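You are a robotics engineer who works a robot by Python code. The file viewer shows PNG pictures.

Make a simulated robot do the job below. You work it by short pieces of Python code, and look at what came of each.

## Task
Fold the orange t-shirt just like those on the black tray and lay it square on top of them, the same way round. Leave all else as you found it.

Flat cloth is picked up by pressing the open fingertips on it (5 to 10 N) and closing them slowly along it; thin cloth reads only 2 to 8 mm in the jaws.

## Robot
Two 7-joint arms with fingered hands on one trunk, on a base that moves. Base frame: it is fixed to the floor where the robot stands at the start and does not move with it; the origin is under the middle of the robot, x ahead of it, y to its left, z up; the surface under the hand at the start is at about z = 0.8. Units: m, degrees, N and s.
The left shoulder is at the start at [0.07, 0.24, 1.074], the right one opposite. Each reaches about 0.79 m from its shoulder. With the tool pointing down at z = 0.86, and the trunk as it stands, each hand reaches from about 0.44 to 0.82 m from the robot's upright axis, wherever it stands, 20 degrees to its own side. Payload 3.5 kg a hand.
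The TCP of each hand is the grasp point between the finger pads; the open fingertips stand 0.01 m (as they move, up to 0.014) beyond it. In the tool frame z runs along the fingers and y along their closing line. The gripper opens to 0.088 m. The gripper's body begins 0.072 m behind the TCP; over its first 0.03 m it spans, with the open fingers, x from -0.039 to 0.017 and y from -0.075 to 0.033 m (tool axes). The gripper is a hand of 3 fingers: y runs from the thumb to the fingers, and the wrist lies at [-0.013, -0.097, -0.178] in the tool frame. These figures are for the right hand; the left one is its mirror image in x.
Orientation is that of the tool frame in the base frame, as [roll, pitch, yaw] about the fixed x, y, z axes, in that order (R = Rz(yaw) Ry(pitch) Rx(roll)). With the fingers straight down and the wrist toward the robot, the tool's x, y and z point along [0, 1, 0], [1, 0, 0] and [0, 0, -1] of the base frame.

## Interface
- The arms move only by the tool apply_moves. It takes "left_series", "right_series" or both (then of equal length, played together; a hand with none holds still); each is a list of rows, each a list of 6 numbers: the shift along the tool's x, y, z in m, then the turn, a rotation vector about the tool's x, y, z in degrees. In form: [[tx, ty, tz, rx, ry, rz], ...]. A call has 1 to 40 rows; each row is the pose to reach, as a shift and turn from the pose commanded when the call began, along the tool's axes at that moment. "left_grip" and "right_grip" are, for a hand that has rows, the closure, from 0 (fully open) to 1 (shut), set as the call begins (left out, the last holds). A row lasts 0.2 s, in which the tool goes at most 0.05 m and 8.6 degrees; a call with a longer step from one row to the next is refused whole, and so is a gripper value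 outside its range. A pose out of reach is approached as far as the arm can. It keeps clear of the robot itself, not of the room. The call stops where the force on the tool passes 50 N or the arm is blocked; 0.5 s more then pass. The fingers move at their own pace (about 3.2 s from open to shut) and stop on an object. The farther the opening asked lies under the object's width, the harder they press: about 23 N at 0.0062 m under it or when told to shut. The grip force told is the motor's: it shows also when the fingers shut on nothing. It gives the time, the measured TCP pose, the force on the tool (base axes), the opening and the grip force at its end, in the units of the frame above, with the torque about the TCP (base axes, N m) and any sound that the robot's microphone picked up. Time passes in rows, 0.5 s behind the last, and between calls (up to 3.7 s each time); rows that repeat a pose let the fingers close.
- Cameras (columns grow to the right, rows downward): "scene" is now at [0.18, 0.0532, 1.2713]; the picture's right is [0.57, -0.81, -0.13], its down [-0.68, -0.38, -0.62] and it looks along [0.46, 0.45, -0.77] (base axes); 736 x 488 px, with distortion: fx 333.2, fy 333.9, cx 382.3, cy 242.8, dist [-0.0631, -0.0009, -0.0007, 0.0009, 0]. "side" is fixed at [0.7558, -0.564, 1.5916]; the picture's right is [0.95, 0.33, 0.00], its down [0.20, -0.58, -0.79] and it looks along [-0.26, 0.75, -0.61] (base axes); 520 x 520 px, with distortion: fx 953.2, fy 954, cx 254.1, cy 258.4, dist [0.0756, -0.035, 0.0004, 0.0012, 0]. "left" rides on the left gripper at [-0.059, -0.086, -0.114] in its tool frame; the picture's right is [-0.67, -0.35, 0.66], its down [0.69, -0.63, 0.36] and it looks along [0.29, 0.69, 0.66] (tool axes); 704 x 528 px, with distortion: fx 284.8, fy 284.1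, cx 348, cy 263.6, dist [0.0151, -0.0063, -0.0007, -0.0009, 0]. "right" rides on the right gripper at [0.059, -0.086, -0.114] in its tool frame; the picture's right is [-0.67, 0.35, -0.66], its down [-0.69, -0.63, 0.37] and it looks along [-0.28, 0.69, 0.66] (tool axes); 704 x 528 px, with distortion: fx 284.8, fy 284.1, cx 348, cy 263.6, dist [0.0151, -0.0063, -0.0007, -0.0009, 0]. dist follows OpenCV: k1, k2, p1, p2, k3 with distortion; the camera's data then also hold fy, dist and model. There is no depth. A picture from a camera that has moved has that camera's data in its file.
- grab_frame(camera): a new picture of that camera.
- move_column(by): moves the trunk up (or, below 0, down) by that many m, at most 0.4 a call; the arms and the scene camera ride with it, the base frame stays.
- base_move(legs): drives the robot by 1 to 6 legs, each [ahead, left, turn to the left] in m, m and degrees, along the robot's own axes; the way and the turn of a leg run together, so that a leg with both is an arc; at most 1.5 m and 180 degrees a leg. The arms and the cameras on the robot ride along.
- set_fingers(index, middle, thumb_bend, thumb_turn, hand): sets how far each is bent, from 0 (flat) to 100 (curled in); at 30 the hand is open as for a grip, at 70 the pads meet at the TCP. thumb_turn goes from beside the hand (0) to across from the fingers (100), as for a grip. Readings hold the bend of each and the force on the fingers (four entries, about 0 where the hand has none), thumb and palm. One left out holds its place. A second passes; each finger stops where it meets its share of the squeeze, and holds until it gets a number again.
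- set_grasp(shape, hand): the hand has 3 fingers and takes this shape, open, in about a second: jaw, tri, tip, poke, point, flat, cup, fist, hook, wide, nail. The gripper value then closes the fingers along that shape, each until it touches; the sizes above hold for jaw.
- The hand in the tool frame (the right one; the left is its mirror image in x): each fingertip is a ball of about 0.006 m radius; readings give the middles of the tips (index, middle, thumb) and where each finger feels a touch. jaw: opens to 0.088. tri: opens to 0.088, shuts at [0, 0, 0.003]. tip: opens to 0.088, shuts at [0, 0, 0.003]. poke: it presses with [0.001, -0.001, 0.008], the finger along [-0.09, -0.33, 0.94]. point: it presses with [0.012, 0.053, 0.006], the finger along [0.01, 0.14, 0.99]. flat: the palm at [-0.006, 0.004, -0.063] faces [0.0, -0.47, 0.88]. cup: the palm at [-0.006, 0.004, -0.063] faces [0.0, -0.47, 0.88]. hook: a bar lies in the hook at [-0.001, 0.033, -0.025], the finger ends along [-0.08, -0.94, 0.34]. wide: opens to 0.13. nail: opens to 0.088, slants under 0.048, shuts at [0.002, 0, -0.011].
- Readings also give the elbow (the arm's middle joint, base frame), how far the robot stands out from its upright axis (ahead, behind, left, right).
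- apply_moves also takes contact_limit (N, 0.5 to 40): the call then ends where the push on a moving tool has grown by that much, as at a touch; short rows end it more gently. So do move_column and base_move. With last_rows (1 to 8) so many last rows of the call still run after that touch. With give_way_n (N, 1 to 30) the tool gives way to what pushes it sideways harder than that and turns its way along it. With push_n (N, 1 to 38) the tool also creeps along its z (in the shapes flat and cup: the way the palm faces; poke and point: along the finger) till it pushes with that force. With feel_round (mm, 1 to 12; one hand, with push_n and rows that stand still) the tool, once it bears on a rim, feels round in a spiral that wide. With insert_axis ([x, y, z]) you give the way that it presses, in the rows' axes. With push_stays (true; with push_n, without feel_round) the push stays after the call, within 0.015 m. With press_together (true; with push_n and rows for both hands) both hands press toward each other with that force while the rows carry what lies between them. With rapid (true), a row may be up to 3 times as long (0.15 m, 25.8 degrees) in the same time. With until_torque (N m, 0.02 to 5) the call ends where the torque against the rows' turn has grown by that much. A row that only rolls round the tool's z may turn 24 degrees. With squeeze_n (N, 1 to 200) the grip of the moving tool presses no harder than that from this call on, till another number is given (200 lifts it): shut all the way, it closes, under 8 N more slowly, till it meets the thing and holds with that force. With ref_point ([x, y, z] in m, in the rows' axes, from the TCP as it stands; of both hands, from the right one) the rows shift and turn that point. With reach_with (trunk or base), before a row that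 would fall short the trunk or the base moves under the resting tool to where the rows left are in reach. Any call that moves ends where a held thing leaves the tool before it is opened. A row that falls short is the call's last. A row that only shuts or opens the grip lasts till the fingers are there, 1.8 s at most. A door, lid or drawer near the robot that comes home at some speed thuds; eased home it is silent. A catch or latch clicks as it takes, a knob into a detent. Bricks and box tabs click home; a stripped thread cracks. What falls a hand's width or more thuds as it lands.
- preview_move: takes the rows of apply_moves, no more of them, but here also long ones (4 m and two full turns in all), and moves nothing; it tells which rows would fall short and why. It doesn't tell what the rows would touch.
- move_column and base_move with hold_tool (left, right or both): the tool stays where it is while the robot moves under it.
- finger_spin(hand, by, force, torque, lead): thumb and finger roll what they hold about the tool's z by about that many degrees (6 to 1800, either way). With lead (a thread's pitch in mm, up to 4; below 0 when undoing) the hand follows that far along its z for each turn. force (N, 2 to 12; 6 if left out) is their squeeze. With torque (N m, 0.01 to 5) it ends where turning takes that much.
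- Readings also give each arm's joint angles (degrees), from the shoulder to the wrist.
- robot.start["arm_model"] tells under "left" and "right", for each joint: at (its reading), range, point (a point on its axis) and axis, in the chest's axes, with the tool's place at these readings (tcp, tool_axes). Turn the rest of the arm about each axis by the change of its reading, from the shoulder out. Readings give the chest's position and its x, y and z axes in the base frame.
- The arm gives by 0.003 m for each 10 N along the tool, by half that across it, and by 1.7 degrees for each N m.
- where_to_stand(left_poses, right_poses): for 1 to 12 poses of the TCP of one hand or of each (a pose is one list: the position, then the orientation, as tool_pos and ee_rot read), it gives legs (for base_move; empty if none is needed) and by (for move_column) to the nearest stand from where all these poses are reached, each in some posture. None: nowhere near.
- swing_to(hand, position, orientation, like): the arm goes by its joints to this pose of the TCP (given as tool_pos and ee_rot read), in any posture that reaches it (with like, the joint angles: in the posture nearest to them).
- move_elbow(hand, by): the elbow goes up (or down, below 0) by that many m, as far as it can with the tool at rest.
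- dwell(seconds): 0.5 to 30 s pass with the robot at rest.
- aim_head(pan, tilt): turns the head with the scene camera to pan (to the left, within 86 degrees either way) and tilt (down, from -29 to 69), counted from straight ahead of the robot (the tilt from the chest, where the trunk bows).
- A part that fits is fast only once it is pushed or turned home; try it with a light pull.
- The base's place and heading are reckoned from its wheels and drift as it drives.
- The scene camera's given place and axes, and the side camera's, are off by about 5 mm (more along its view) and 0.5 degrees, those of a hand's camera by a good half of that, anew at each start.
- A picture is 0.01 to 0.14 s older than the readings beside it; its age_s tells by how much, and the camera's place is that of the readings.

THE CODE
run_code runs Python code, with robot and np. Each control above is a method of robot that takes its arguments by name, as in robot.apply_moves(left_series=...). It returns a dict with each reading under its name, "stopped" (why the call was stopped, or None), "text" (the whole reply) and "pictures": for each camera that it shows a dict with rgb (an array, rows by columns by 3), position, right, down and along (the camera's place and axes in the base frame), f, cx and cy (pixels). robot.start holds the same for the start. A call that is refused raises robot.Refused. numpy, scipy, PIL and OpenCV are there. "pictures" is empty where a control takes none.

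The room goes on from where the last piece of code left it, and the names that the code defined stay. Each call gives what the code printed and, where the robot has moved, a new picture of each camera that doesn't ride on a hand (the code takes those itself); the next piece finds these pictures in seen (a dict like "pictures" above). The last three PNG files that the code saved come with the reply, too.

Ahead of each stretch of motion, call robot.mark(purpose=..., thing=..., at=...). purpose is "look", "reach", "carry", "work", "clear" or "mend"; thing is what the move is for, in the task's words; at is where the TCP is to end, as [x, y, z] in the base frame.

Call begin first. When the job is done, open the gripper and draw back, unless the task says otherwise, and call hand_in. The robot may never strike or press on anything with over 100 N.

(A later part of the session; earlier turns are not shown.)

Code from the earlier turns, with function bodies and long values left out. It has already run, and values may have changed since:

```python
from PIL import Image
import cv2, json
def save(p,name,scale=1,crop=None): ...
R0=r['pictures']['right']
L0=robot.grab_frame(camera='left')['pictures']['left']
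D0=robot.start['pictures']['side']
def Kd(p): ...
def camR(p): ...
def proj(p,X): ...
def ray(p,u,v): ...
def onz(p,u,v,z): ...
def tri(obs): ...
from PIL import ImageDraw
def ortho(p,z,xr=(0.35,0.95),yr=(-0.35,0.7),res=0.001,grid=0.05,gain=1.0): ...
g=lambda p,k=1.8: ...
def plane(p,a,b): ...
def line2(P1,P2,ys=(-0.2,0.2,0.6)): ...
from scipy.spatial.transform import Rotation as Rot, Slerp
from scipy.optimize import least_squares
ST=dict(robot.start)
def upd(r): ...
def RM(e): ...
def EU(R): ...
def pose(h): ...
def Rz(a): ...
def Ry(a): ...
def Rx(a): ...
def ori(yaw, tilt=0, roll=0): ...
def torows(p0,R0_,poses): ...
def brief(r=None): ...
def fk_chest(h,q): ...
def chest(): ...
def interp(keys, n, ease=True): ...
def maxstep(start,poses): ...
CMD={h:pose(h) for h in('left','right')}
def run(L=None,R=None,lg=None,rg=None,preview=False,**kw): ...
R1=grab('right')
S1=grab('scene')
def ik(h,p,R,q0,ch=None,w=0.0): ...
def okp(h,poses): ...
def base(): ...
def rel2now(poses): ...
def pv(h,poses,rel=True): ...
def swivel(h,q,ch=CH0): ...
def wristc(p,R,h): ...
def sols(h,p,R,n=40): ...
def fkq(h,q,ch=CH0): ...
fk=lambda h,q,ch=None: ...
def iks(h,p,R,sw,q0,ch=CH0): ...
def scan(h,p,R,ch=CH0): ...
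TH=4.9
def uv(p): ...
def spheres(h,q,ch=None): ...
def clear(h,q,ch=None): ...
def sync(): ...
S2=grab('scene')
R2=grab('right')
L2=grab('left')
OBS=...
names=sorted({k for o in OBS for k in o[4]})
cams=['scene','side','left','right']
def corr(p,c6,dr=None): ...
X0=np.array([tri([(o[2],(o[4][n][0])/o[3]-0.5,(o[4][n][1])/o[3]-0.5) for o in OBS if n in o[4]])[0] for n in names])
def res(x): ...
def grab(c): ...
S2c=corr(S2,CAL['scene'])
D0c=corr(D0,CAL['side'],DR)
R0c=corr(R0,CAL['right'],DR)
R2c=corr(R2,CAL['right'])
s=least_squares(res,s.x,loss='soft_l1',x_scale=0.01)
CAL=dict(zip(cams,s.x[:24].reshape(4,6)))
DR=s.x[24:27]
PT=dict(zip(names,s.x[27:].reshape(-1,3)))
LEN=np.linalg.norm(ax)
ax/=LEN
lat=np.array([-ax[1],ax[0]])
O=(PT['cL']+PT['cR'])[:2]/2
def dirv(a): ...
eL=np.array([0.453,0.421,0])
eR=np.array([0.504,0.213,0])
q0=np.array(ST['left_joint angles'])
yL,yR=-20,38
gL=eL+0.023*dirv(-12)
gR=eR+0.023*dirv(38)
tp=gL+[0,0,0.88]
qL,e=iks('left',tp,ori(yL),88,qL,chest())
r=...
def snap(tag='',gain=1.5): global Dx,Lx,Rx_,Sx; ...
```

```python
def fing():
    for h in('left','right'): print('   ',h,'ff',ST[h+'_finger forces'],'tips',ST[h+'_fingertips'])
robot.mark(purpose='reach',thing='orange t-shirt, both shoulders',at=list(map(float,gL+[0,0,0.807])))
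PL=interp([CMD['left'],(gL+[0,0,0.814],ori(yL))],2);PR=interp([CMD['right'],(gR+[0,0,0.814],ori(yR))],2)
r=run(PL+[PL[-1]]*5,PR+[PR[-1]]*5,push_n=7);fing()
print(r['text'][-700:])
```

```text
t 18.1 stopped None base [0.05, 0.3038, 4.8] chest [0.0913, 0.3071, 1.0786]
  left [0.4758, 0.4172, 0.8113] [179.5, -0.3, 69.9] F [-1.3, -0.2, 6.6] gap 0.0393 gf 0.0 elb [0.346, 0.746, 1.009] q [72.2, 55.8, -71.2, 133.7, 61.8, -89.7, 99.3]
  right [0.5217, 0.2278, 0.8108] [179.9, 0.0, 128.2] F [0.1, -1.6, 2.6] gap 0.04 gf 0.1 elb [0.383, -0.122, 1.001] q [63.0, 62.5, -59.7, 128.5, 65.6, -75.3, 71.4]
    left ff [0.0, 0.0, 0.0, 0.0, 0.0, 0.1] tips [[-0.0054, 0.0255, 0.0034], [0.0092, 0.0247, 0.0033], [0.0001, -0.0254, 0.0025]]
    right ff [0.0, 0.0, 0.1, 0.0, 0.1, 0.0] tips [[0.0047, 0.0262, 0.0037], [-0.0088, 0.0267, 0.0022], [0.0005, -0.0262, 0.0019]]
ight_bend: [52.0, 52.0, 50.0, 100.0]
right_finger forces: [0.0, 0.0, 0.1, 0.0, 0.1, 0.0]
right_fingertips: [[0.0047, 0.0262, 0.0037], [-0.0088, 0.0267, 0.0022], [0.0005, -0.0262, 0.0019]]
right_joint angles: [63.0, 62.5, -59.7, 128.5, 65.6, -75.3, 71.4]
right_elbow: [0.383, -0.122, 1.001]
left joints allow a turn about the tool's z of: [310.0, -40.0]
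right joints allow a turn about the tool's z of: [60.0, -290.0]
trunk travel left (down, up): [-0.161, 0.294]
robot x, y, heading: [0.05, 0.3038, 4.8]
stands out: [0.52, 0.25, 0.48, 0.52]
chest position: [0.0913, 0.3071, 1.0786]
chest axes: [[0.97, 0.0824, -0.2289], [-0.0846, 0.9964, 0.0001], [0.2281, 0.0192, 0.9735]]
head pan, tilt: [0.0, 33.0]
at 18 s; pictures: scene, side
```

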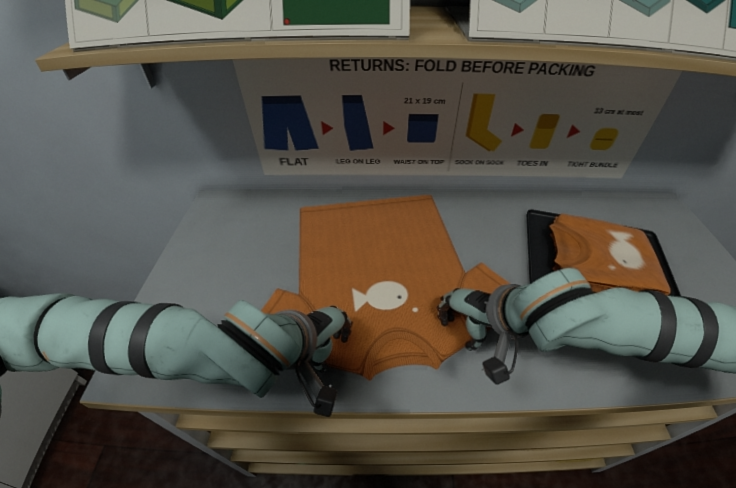

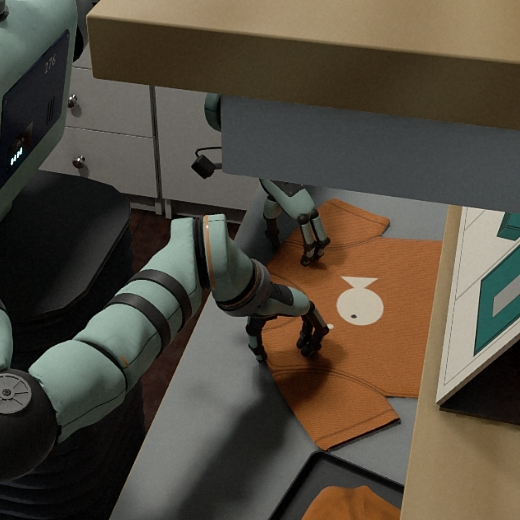

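```python
Z=[[0,0,0,0,0,0]]
r=upd(robot.apply_moves(left_series=Z*5,right_series=Z*5,push_n=8));brief(r);fing();sync()
print(r['text'])
snap()
```

```text
t 19.3 stopped None base [0.05, 0.3038, 4.8] chest [0.0901, 0.3072, 1.0788]
  left [0.4756, 0.4173, 0.811] [179.4, -0.4, 69.9] F [-1.2, 0.4, 8.1] gap 0.04 gf 0.0 elb [0.346, 0.746, 1.008] q [72.1, 55.7, -71.3, 133.5, 61.6, -89.7, 99.2]
  right [0.522, 0.2282, 0.8107] [179.4, 0.1, 128.2] F [0.8, -3.0, 9.8] gap 0.0384 gf 0.1 elb [0.382, -0.122, 1.0] q [62.6, 62.4, -59.6, 128.4, 64.9, -74.9, 71.3]
    left ff [0.0, 0.0, 0.1, 0.0, 0.0, 0.0] tips [[-0.0048, 0.0265, 0.003], [0.0089, 0.026, 0.0027], [0.0, -0.0268, 0.0017]]
    right ff [0.1, 0.0, 0.0, 0.0, 0.0, 0.0] tips [[0.0053, 0.0253, 0.0037], [-0.009, 0.0245, 0.003], [0.0005, -0.0262, 0.0019]]
t: 19.3
left_tool_pos: [0.4756, 0.4173, 0.811]
left_ee_rot: [179.4, -0.4, 69.9]
left_wrist_force: [-1.2, 0.4, 8.1]
left_mean force: [-0.96, 0.11, 7.55]
left_ft_torque: [0.03, -0.22, -0.1]
left_finger_gap: 0.04
left_finger_force: 0.0
left_shape: jaw
left_bend: [52.0, 52.0, 50.0, 100.0]
left_finger forces: [0.0, 0.0, 0.1, 0.0, 0.0, 0.0]
left_fingertips: [[-0.0048, 0.0265, 0.003], [0.0089, 0.026, 0.0027], [0.0, -0.0268, 0.0017]]
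left_joint angles: [72.1, 55.7, -71.3, 133.5, 61.6, -89.7, 99.2]
left_elbow: [0.346, 0.746, 1.008]
right_tool_pos: [0.522, 0.2282, 0.8107]
right_ee_rot: [179.4, 0.1, 128.2]
right_wrist_force: [0.8, -3.0, 9.8]
right_mean force: [0.75, -1.96, 6.67]
right_ft_torque: [0.37, 0.0, 0.07]
right_finger_gap: 0.0384
right_finger_force: 0.1
right_shape: jaw
right_bend: [52.0, 52.0, 50.0, 100.0]
right_finger forces: [0.1, 0.0, 0.0, 0.0, 0.0, 0.0]
right_fingertips: [[0.0053, 0.0253, 0.0037], [-0.009, 0.0245, 0.003], [0.0005, -0.0262, 0.0019]]
right_joint angles: [62.6, 62.4, -59.6, 128.4, 64.9, -74.9, 71.3]
right_elbow: [0.382, -0.122, 1.0]
left joints allow a turn about the tool's z of: [310.0, -40.0]
right joints allow a turn about the tool's z of: [60.0, -290.0]
trunk travel left (down, up): [-0.161, 0.294]
robot x, y, heading: [0.05, 0.3038, 4.8]
stands out: [0.52, 0.25, 0.48, 0.52]
chest position: [0.0901, 0.3072, 1.0788]
chest axes: [[0.9702, 0.0823, -0.2277], [-0.0846, 0.9964, 0.0], [0.2269, 0.0193, 0.9737]]
head pan, tilt: [0.0, 33.0]
at 19 s; pictures: scene, side, hands.png
```

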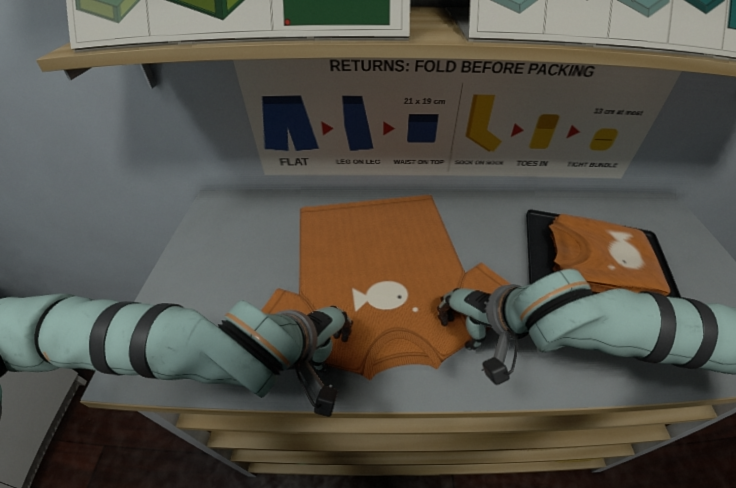

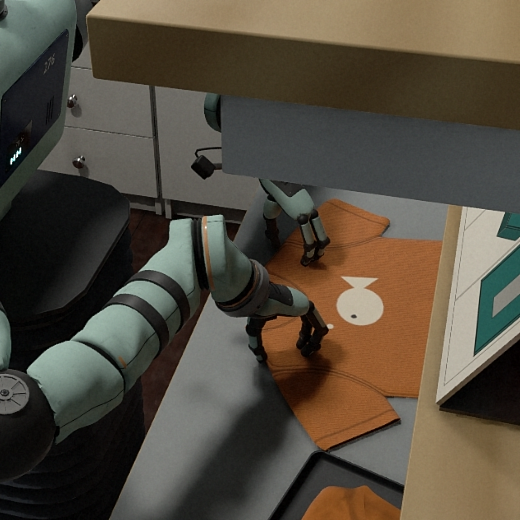

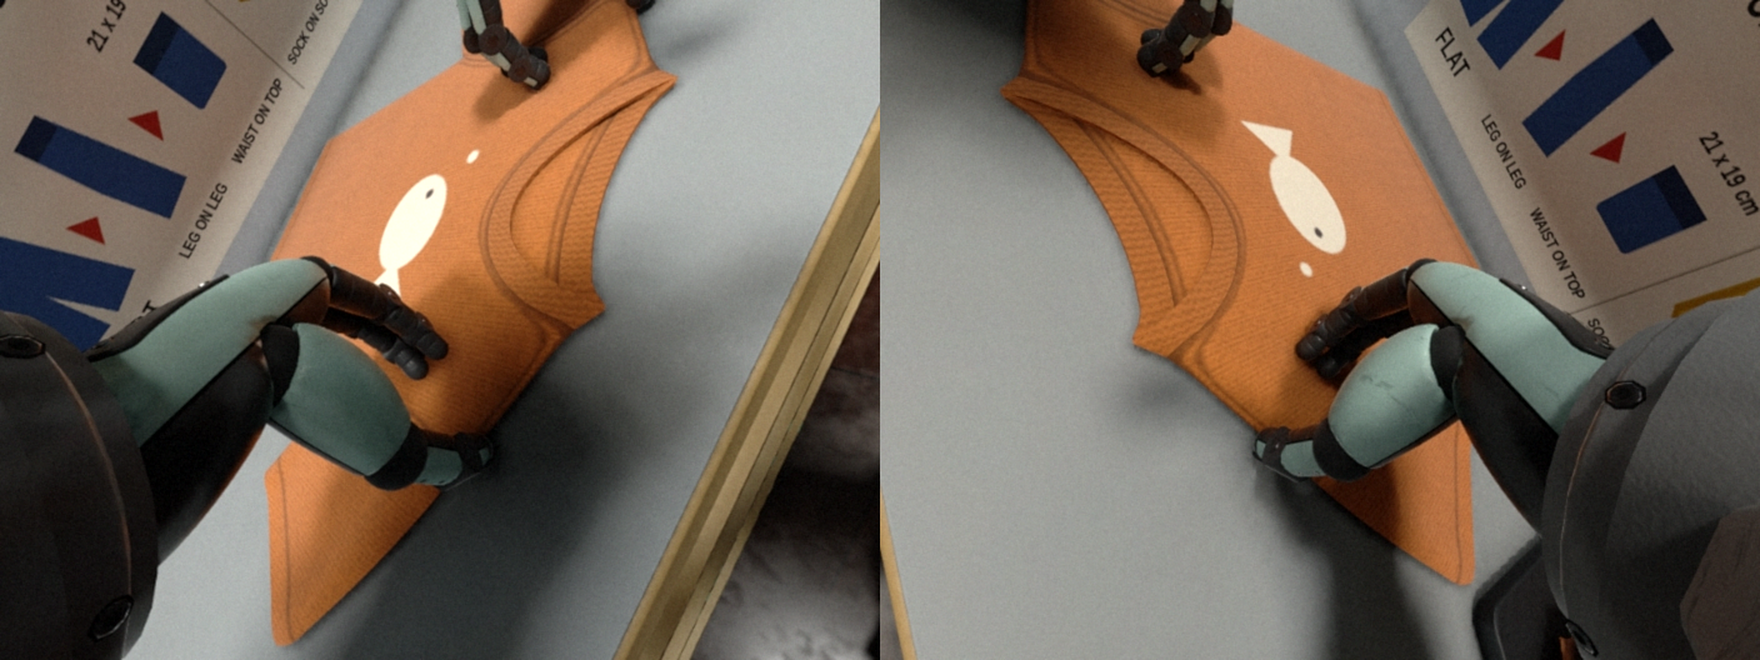

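```python
r=upd(robot.apply_moves(left_series=Z*9,right_series=Z*9,left_grip=1,right_grip=1,push_n=8));brief(r);fing();sync()
snap()
```

```text
t 24.0 stopped None base [0.05, 0.3038, 4.8] chest [0.0908, 0.3069, 1.0787]
  left [0.4762, 0.4164, 0.8107] [179.4, -0.3, 69.8] F [0.4, -2.7, 9.9] gap 0.0018 gf 23.2 elb [0.346, 0.746, 1.008] q [72.1, 55.7, -71.2, 133.4, 61.5, -89.4, 99.0]
  right [0.5219, 0.2278, 0.8108] [179.5, 0.0, 128.3] F [2.6, -0.4, 6.0] gap 0.006 gf 22.6 elb [0.382, -0.122, 1.0] q [62.7, 62.5, -59.6, 128.5, 65.2, -75.0, 71.3]
    left ff [0.0, 0.1, 0.0, 0.1, 0.0, 0.0] tips [[-0.0043, 0.0155, 0.003], [0.0101, 0.011, 0.0025], [-0.0009, 0.004, 0.0003]]
    right ff [0.0, 0.0, 0.0, 0.0, 0.0, 0.0] tips [[0.0054, 0.0163, 0.0026], [-0.0103, 0.0169, 0.0028], [0.0003, 0.0045, 0.0012]]
at 24 s; pictures: scene, side, hands.png
```

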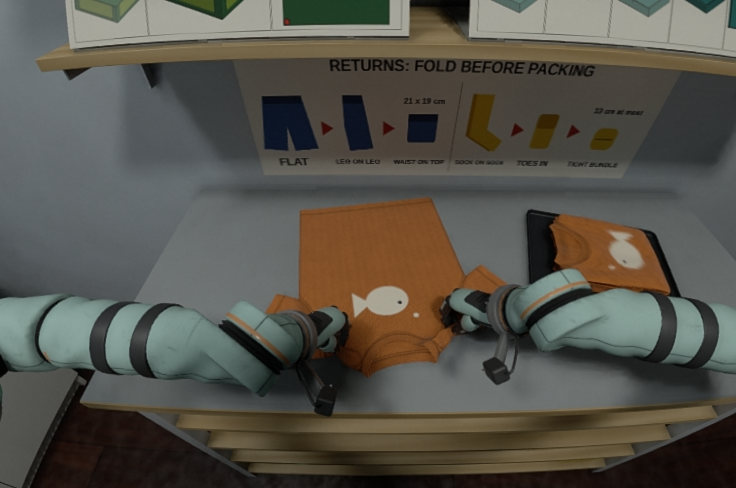

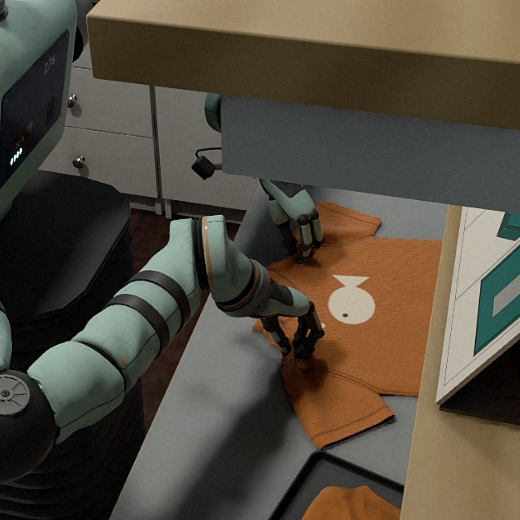

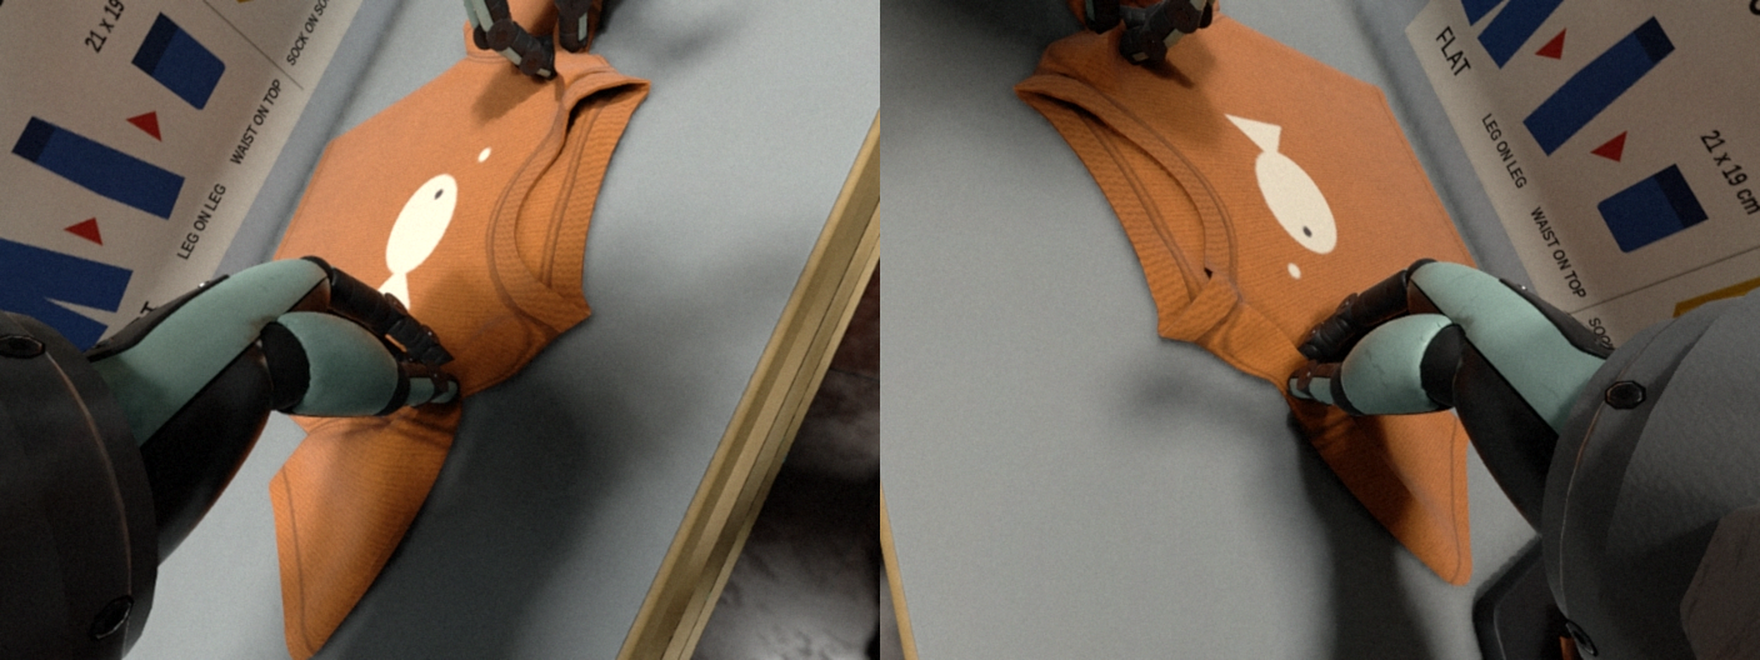

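```python
E0=np.array([0.3925,0.333,0]);dU=dirv(TH);dV=dirv(TH+90)
def T(u,v,z): return E0+u*dU+v*dV+[0,0,z]
def toT(p): p=np.array(p,float);return np.array([(p-E0)@dU,(p-E0)@dV,p[2]])
def O_(yaw,tilt=0,roll=0): return ori(yaw+TH,tilt,roll)
robot.mark(purpose='work',thing='orange t-shirt: turn it over',at=list(map(float,T(0.02,0.097,1.165))))
PL=interp([CMD['left'],(T(0.08,0.087,0.99),O_(-27))],10);PR=interp([CMD['right'],(T(0.09,-0.107,0.99),O_(29))],10)
r=run(PL,PR);fing();snap()
```

```text
t 26.3 stopped None base [0.05, 0.3038, 4.8] chest [0.0921, 0.3073, 1.0785]
  left [0.4651, 0.4269, 0.9861] [-179.2, -0.3, 68.3] F [-0.8, -1.3, -2.3] gap 0.0002 gf 23.0 elb [0.341, 0.756, 1.141] q [97.3, 67.1, -59.2, 137.0, 102.2, -95.5, 97.3]
  right [0.4918, 0.2347, 0.9873] [-179.3, -0.1, 123.7] F [1.6, -2.0, 0.1] gap 0.003 gf 22.8 elb [0.402, -0.113, 1.125] q [91.2, 70.2, -53.4, 135.7, 103.0, -93.5, 88.3]
    left ff [0.0, 0.0, 0.0, 0.0, 0.0, 0.1] tips [[-0.0084, 0.0157, 0.0031], [0.0095, 0.0057, 0.0019], [-0.0025, 0.0042, 0.0014]]
    right ff [0.0, 0.1, 0.1, 0.1, 0.0, 0.0] tips [[0.0034, 0.0169, 0.0034], [-0.0092, 0.0156, 0.0028], [0.0003, 0.0045, 0.0012]]
at 27 s; pictures: scene, side, hands.png
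```

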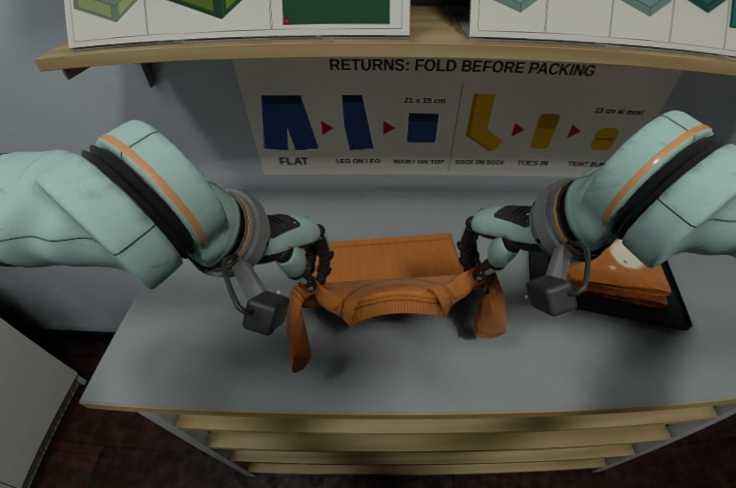

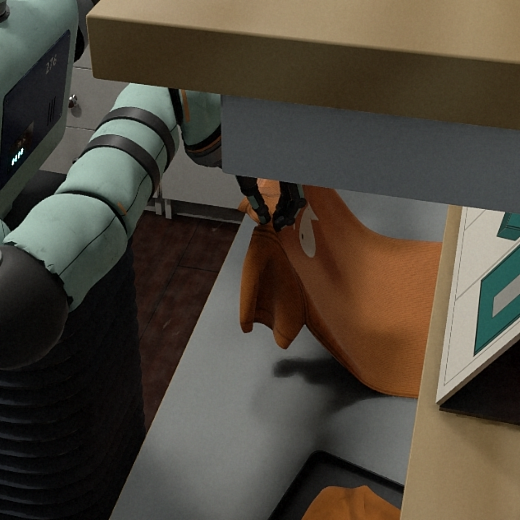

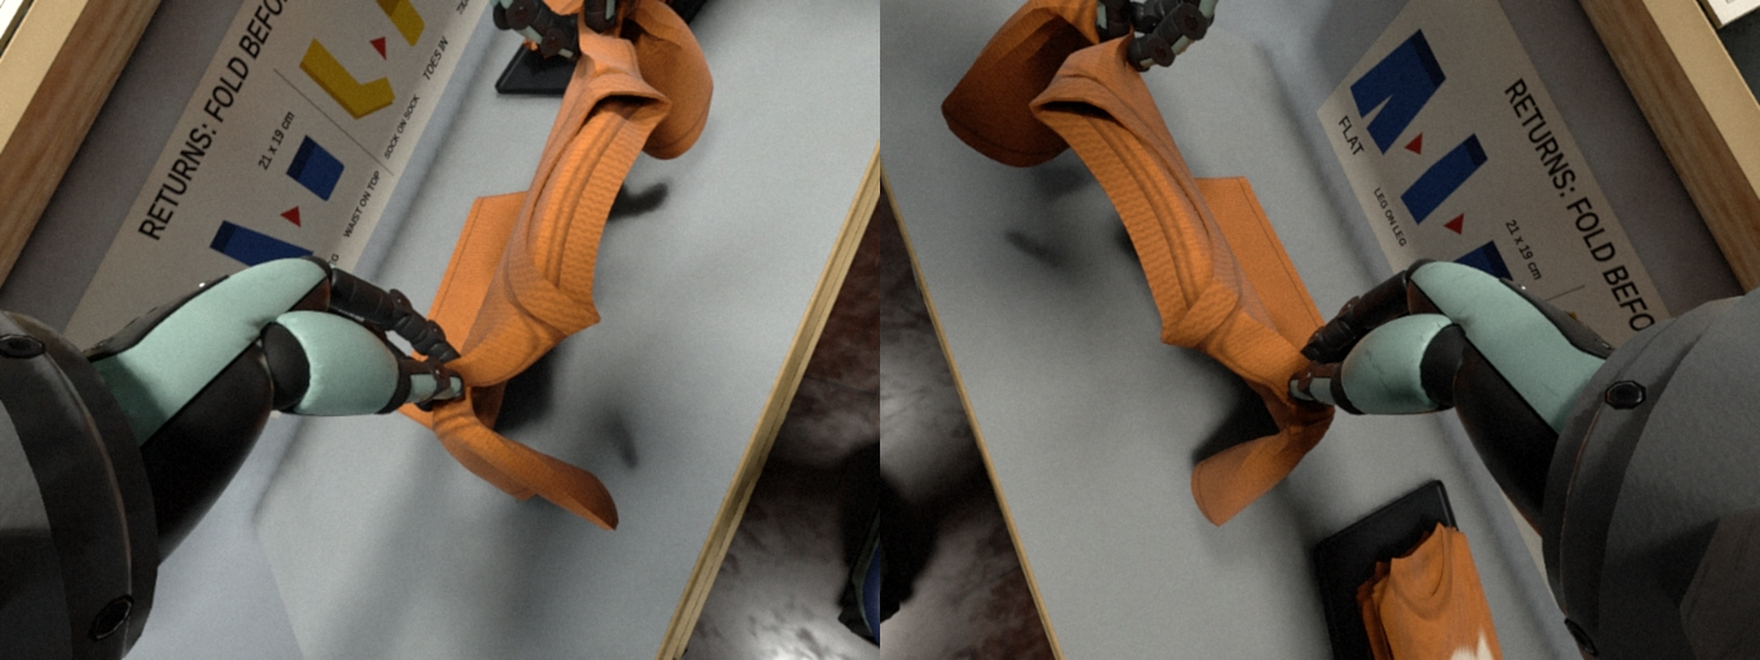

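```python
sync()
def simpath(h,poses,q=None,ch=None):
    q=np.array(ST[h+'_joint angles'],float) if q is None else q;out=[]
    for p,R in poses:
        q,e,a=ik(h,np.array(p),R,q,ch);out.append((clear(h,q,ch)[0],round(e,3)))
    return out,q
def laypath(s):
    yw=-s*27
    return [(T(0.012,s*0.097,1.165),O_(yw)),(T(0.07,s*0.097,1.085),O_(yw,5)),(T(0.16,s*0.097,0.99),O_(yw,12)),(T(0.25,s*0.097,0.90),O_(yw,12)),(T(0.32,s*0.097,0.84),O_(yw,5)),(T(0.36,s*0.099,0.82),O_(yw))]
ok=True
for h,s_ in(('left',1),('right',-1)):
    t=pv(h,laypath(s_),rel=False);print(t);ok&=('every row' in t)
    print([tuple(map(float,a)) for a in simpath(h,laypath(s_))[0]])
if ok:
    PL=interp([CMD['left'],laypath(1)[0]],11);PR=interp([CMD['right'],laypath(-1)[0]],11)
    r=run(PL,PR);fing();snap()
```

```text
every row is in reach
[(0.203, 0.0), (0.149, 0.0), (0.106, 0.0), (0.102, 0.0), (0.083, 0.0), (0.085, 0.0)]
every row is in reach
[(0.203, 0.0), (0.149, 0.0), (0.106, 0.0), (0.102, 0.0), (0.083, 0.0), (0.085, 0.0)]
t 33.6 stopped None base [0.05, 0.3038, 4.8] chest [0.0915, 0.3073, 1.0788]
  left [0.3957, 0.4321, 1.1646] [-179.9, 0.1, 67.9] F [0.1, -1.2, -0.5] gap 0.0002 gf 22.5 elb [0.285, 0.751, 1.252] q [127.4, 74.9, -53.4, 127.8, 142.1, -107.0, 97.2]
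  right [0.4128, 0.238, 1.1647] [179.8, 0.3, 122.1] F [0.7, -1.1, -0.6] gap 0.003 gf 22.9 elb [0.364, -0.093, 1.248] q [125.5, 73.3, -50.7, 127.7, 142.0, -109.3, 98.9]
    left ff [0.0, 0.0, 0.0, 0.1, 0.0, 0.0] tips [[-0.0084, 0.0157, 0.0031], [0.0095, 0.0057, 0.0019], [-0.0025, 0.0042, 0.0014]]
    right ff [0.0, 0.0, 0.0, 0.1, 0.1, 0.1] tips [[0.0036, 0.0158, 0.0035], [-0.0092, 0.0156, 0.0028], [0.0003, 0.0045, 0.0012]]
at 34 s; pictures: scene, side, hands.png
```

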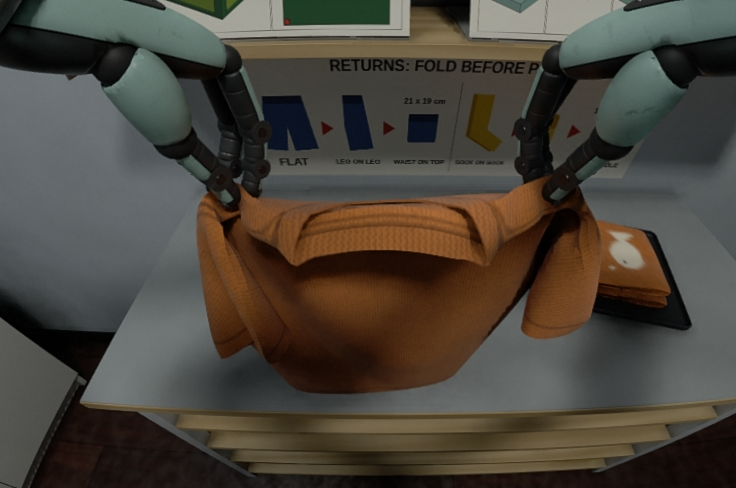

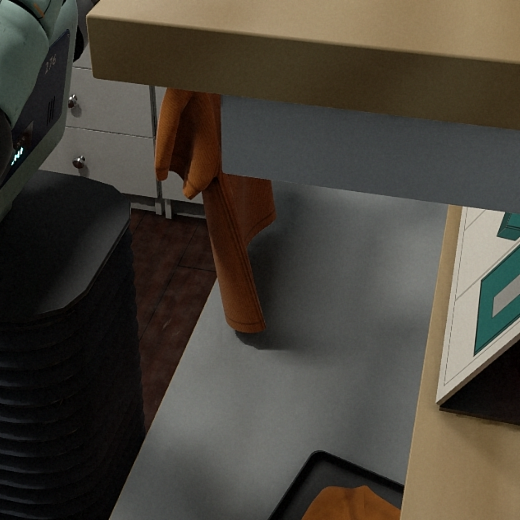

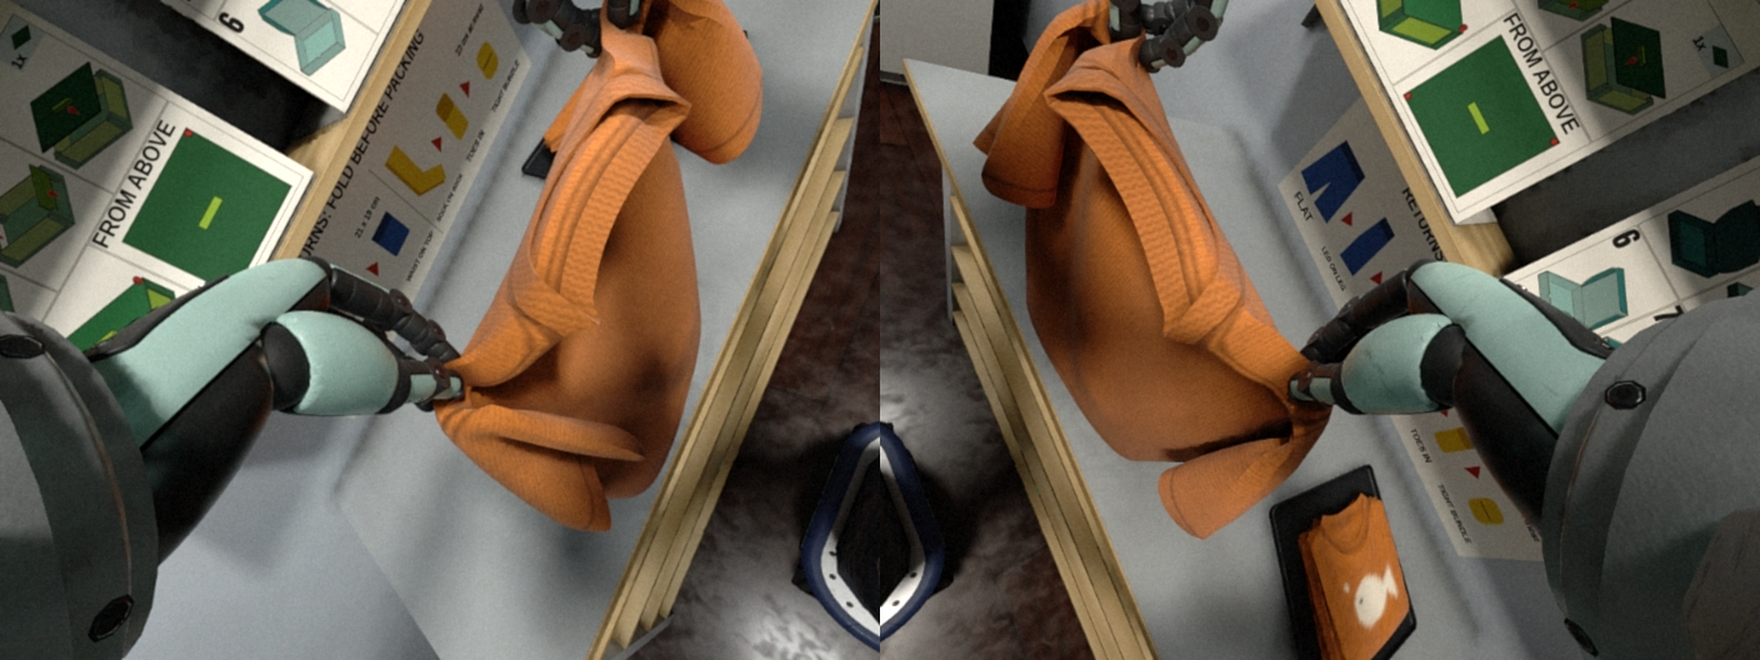

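```python
save(g(Dx,1.7),'d.png',4,(130,70,350,380))
save(g(Sx,1.7),'s.png',3,(170,160,620,430))
for u_,v_ in((300,388),(360,392),(450,378)):
    print([toT(onz(Sx,u_,v_,z)) for z in(0.8,0.83)])
for u_,v_ in((232,329),(265,331),(274,220)):
    print([toT(onz(Dx,u_,v_,z)) for z in(0.8,0.82,0.84)])
```

```text
[array([0.0359, 0.1189, 0.8   ]), array([0.025 , 0.1117, 0.83  ])]
[array([0.0311, 0.0332, 0.8   ]), array([0.0204, 0.0314, 0.83  ])]
[array([ 0.0506, -0.0964,  0.8   ]), array([ 0.0387, -0.0901,  0.83  ])]
[array([ 0.0497, -0.0854,  0.8   ]), array([ 0.0555, -0.1066,  0.82  ]), array([ 0.0614, -0.1279,  0.84  ])]
[array([ 0.0899, -0.0791,  0.8   ]), array([ 0.0948, -0.1005,  0.82  ]), array([ 0.0996, -0.1219,  0.84  ])]
[array([0.0487, 0.1511, 0.8   ]), array([0.0545, 0.1238, 0.82  ]), array([0.0604, 0.0966, 0.84  ])]
at 34 s; pictures: d.png, s.png
```

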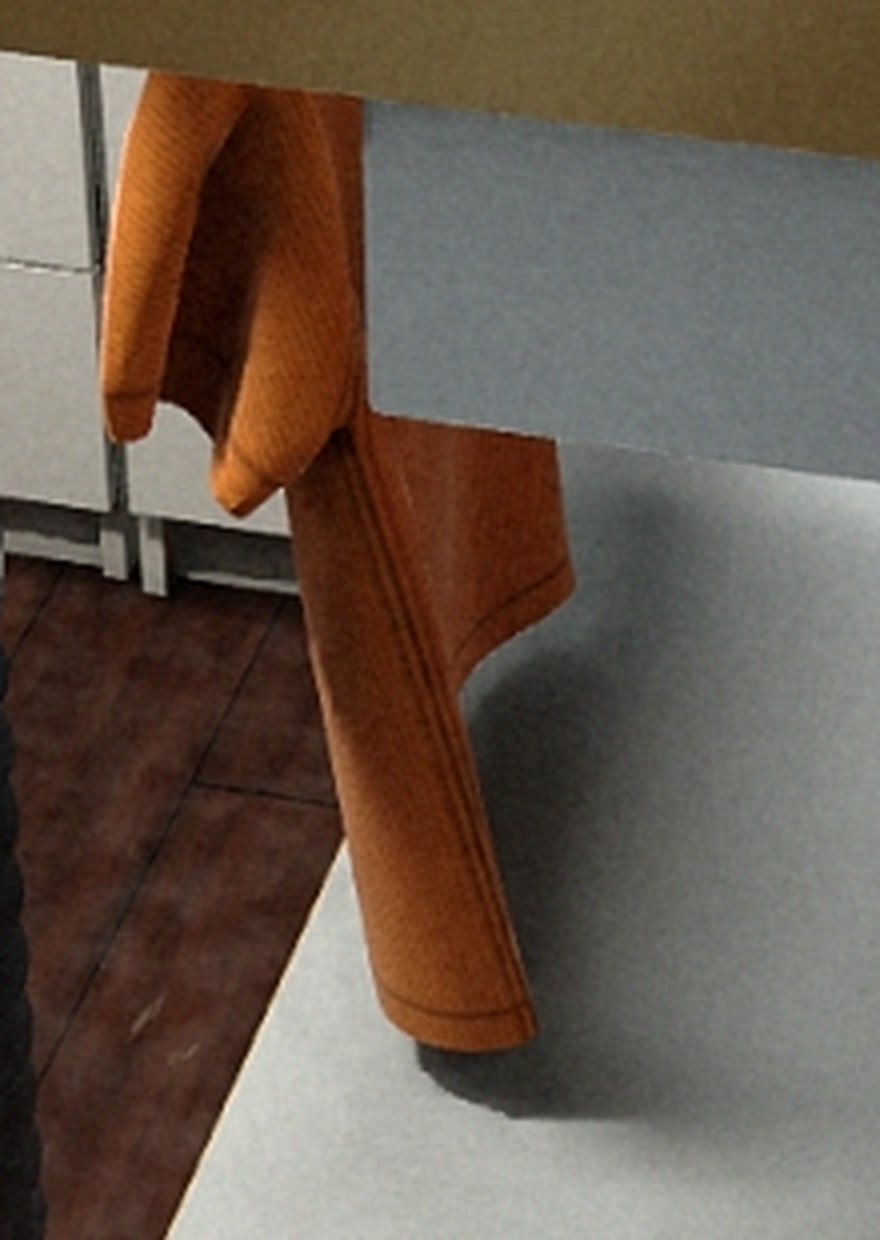

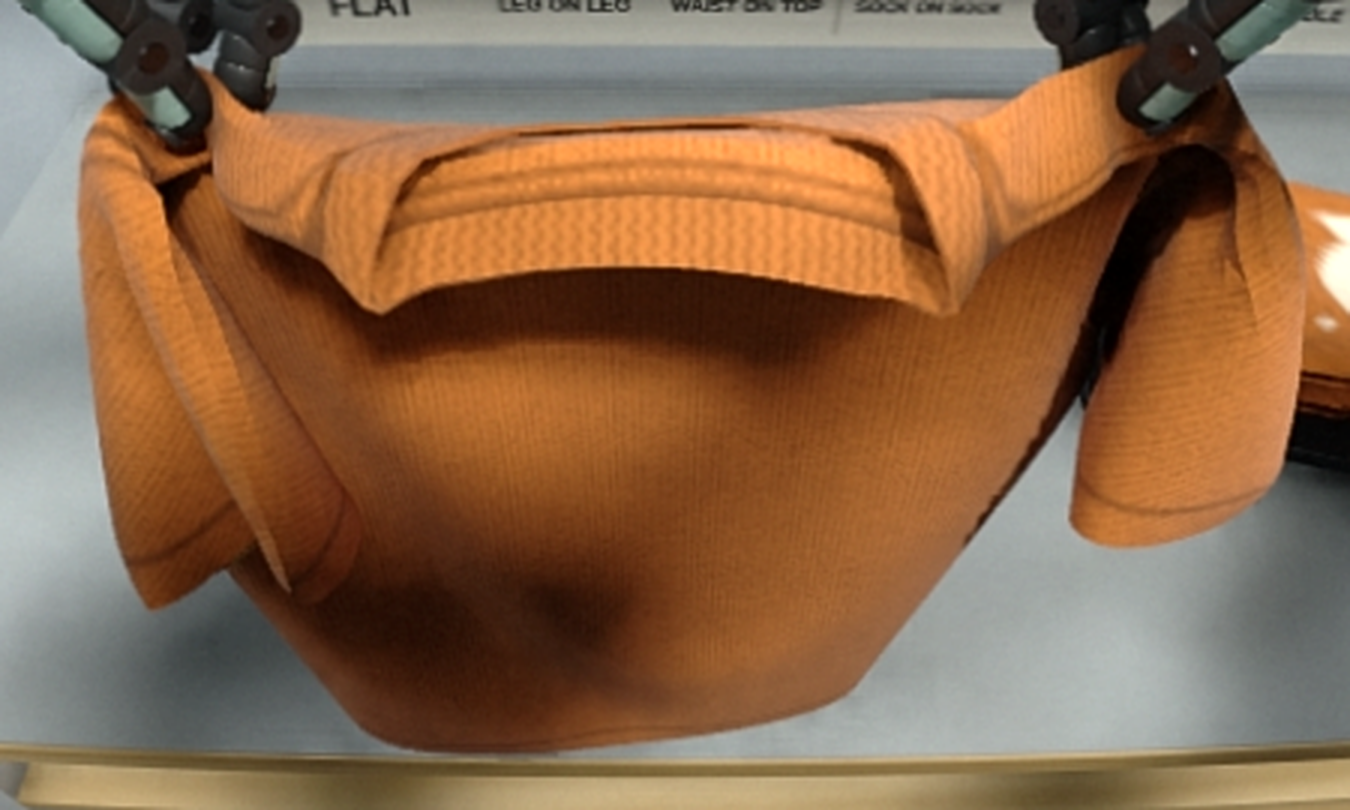

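```python
def laypath(s):
    yw=-s*27
    return [(T(0.075,s*0.098+0.022,1.105),O_(yw,5)),(T(0.16,s*0.099+0.02,1.015),O_(yw,10)),(T(0.245,s*0.099+0.012,0.925),O_(yw,10))]
robot.mark(purpose='work',thing='orange t-shirt: lay it down back up',at=list(map(float,T(0.378,0.1,0.82))))
PL=interp([CMD['left']]+laypath(1),21);PR=interp([CMD['right']]+laypath(-1),21)
print(min(simpath('left',PL)[0]))
r=run(PL,PR);fing();snap()
```

```text
(np.float64(0.081), np.float64(0.0))
t 39.0 stopped None base [0.05, 0.3038, 4.8] chest [0.0928, 0.3075, 1.0785]
  left [0.6276, 0.4637, 0.9249] [169.7, 0.3, 67.6] F [-1.8, -1.0, 0.0] gap 0.0 gf 23.0 elb [0.346, 0.757, 1.052] q [77.9, 60.5, -54.8, 110.6, 74.5, -71.2, 64.4]
  right [0.6448, 0.2674, 0.9255] [170.1, 0.3, 121.9] F [0.7, -0.6, 0.6] gap 0.003 gf 23.5 elb [0.43, -0.072, 1.043] q [78.6, 55.5, -53.9, 109.3, 73.6, -76.2, 67.3]
    left ff [0.0, 0.0, 0.0, 0.1, 0.1, 0.0] tips [[-0.0084, 0.0157, 0.0031], [0.0095, 0.0057, 0.0019], [-0.0025, 0.0042, 0.0014]]
    right ff [0.1, 0.0, 0.1, 0.0, 0.0, 0.0] tips [[0.0036, 0.0158, 0.0035], [-0.0092, 0.0156, 0.0028], [0.0003, 0.0045, 0.0012]]
at 39 s; pictures: scene, side, hands.png
```

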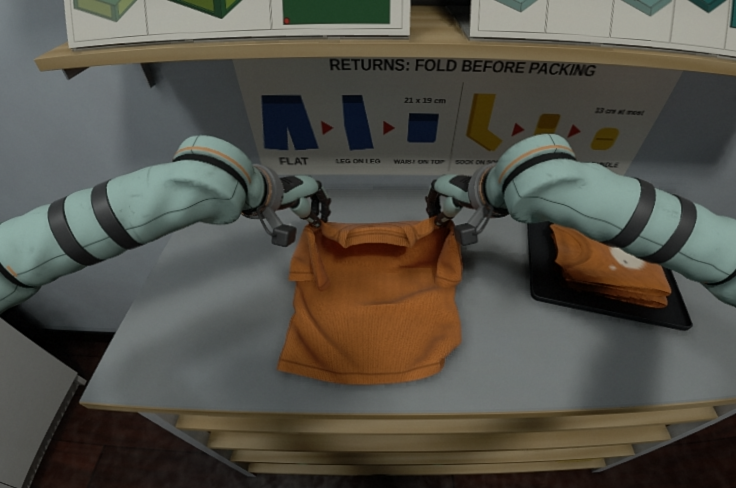

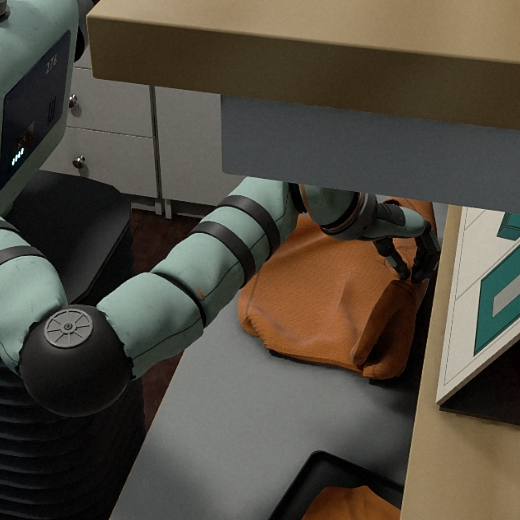

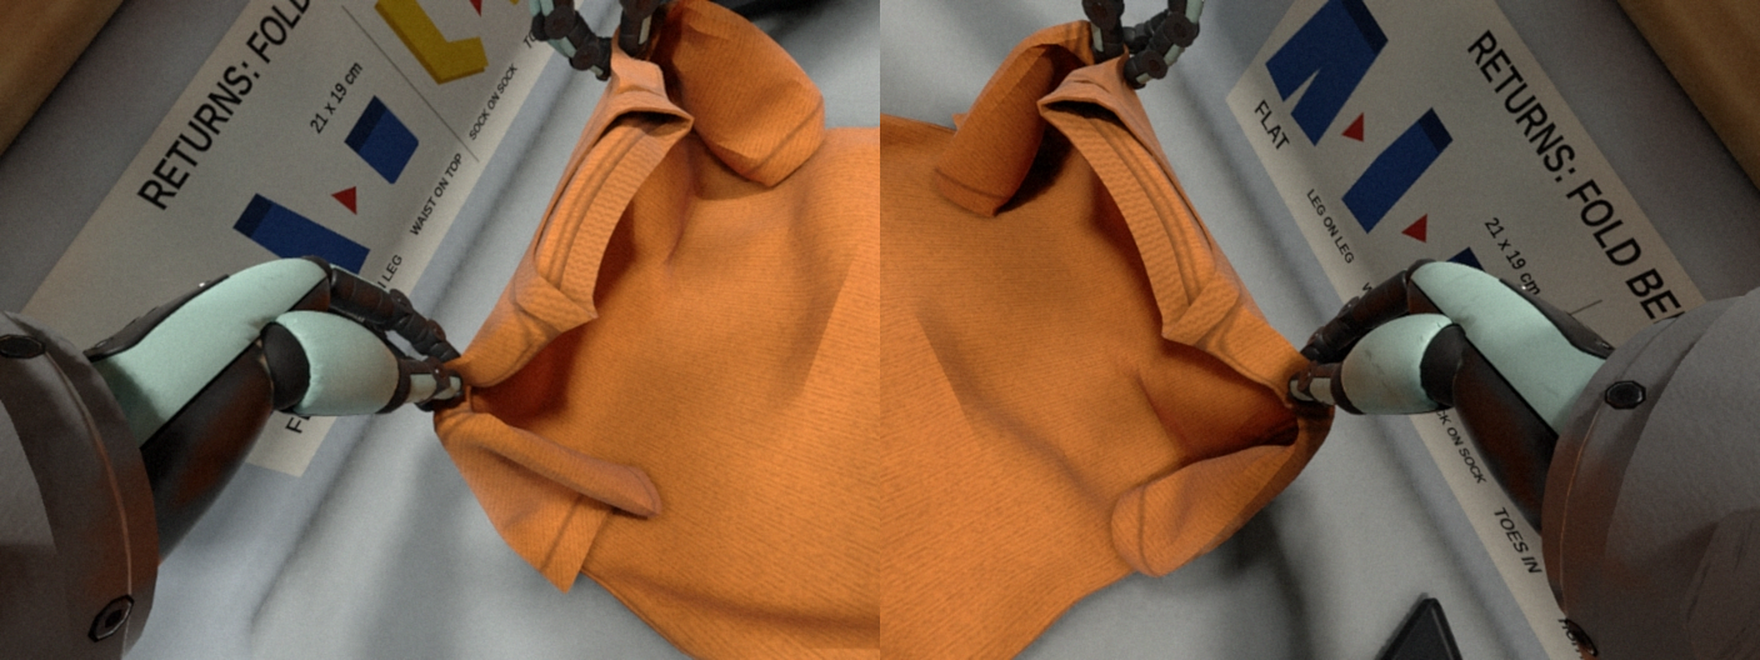

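```python
def orthoT(p,z=0.803,ur=(-0.03,0.5),vr=(-0.3,0.3),res=0.0005,grid=0.05,gain=1.4):
    us=np.arange(ur[1],ur[0],-res);vs=np.arange(vr[1],vr[0],-res)
    V,U=np.meshgrid(vs,us)
    X=E0+U.ravel()[:,None]*dU+V.ravel()[:,None]*dV+[0,0,z]
    w=proj(p,X).astype(np.float32)
    im=cv2.remap(p['rgb'],w[:,0].reshape(U.shape),w[:,1].reshape(U.shape),cv2.INTER_CUBIC)
    im=Image.fromarray(np.clip(im.astype(float)*gain,0,255).astype(np.uint8))
    if grid:
        d=ImageDraw.Draw(im,'RGBA')
        for x in np.arange(np.ceil(ur[0]/grid-1e-6)*grid,ur[1],grid):
            v=(ur[1]-x)/res; d.line([(0,v),(im.width,v)],fill=(0,255,255,55)); d.text((2,v-10),'%.2f'%x,fill=(0,255,255,255))
        for y in np.arange(np.ceil(vr[0]/grid-1e-6)*grid,vr[1],grid):
            u=(vr[1]-y)/res; d.line([(u,0),(u,im.height)],fill=(0,255,255,55)); d.text((u+2,2),'%.2f'%y,fill=(0,255,255,255))
    return im
save(g(Dx,1.5),'d.png',4.5,(220,190,450,400))
orthoT(Sx).save('o.png')
```

```text
at 39 s; pictures: d.png, o.png
```

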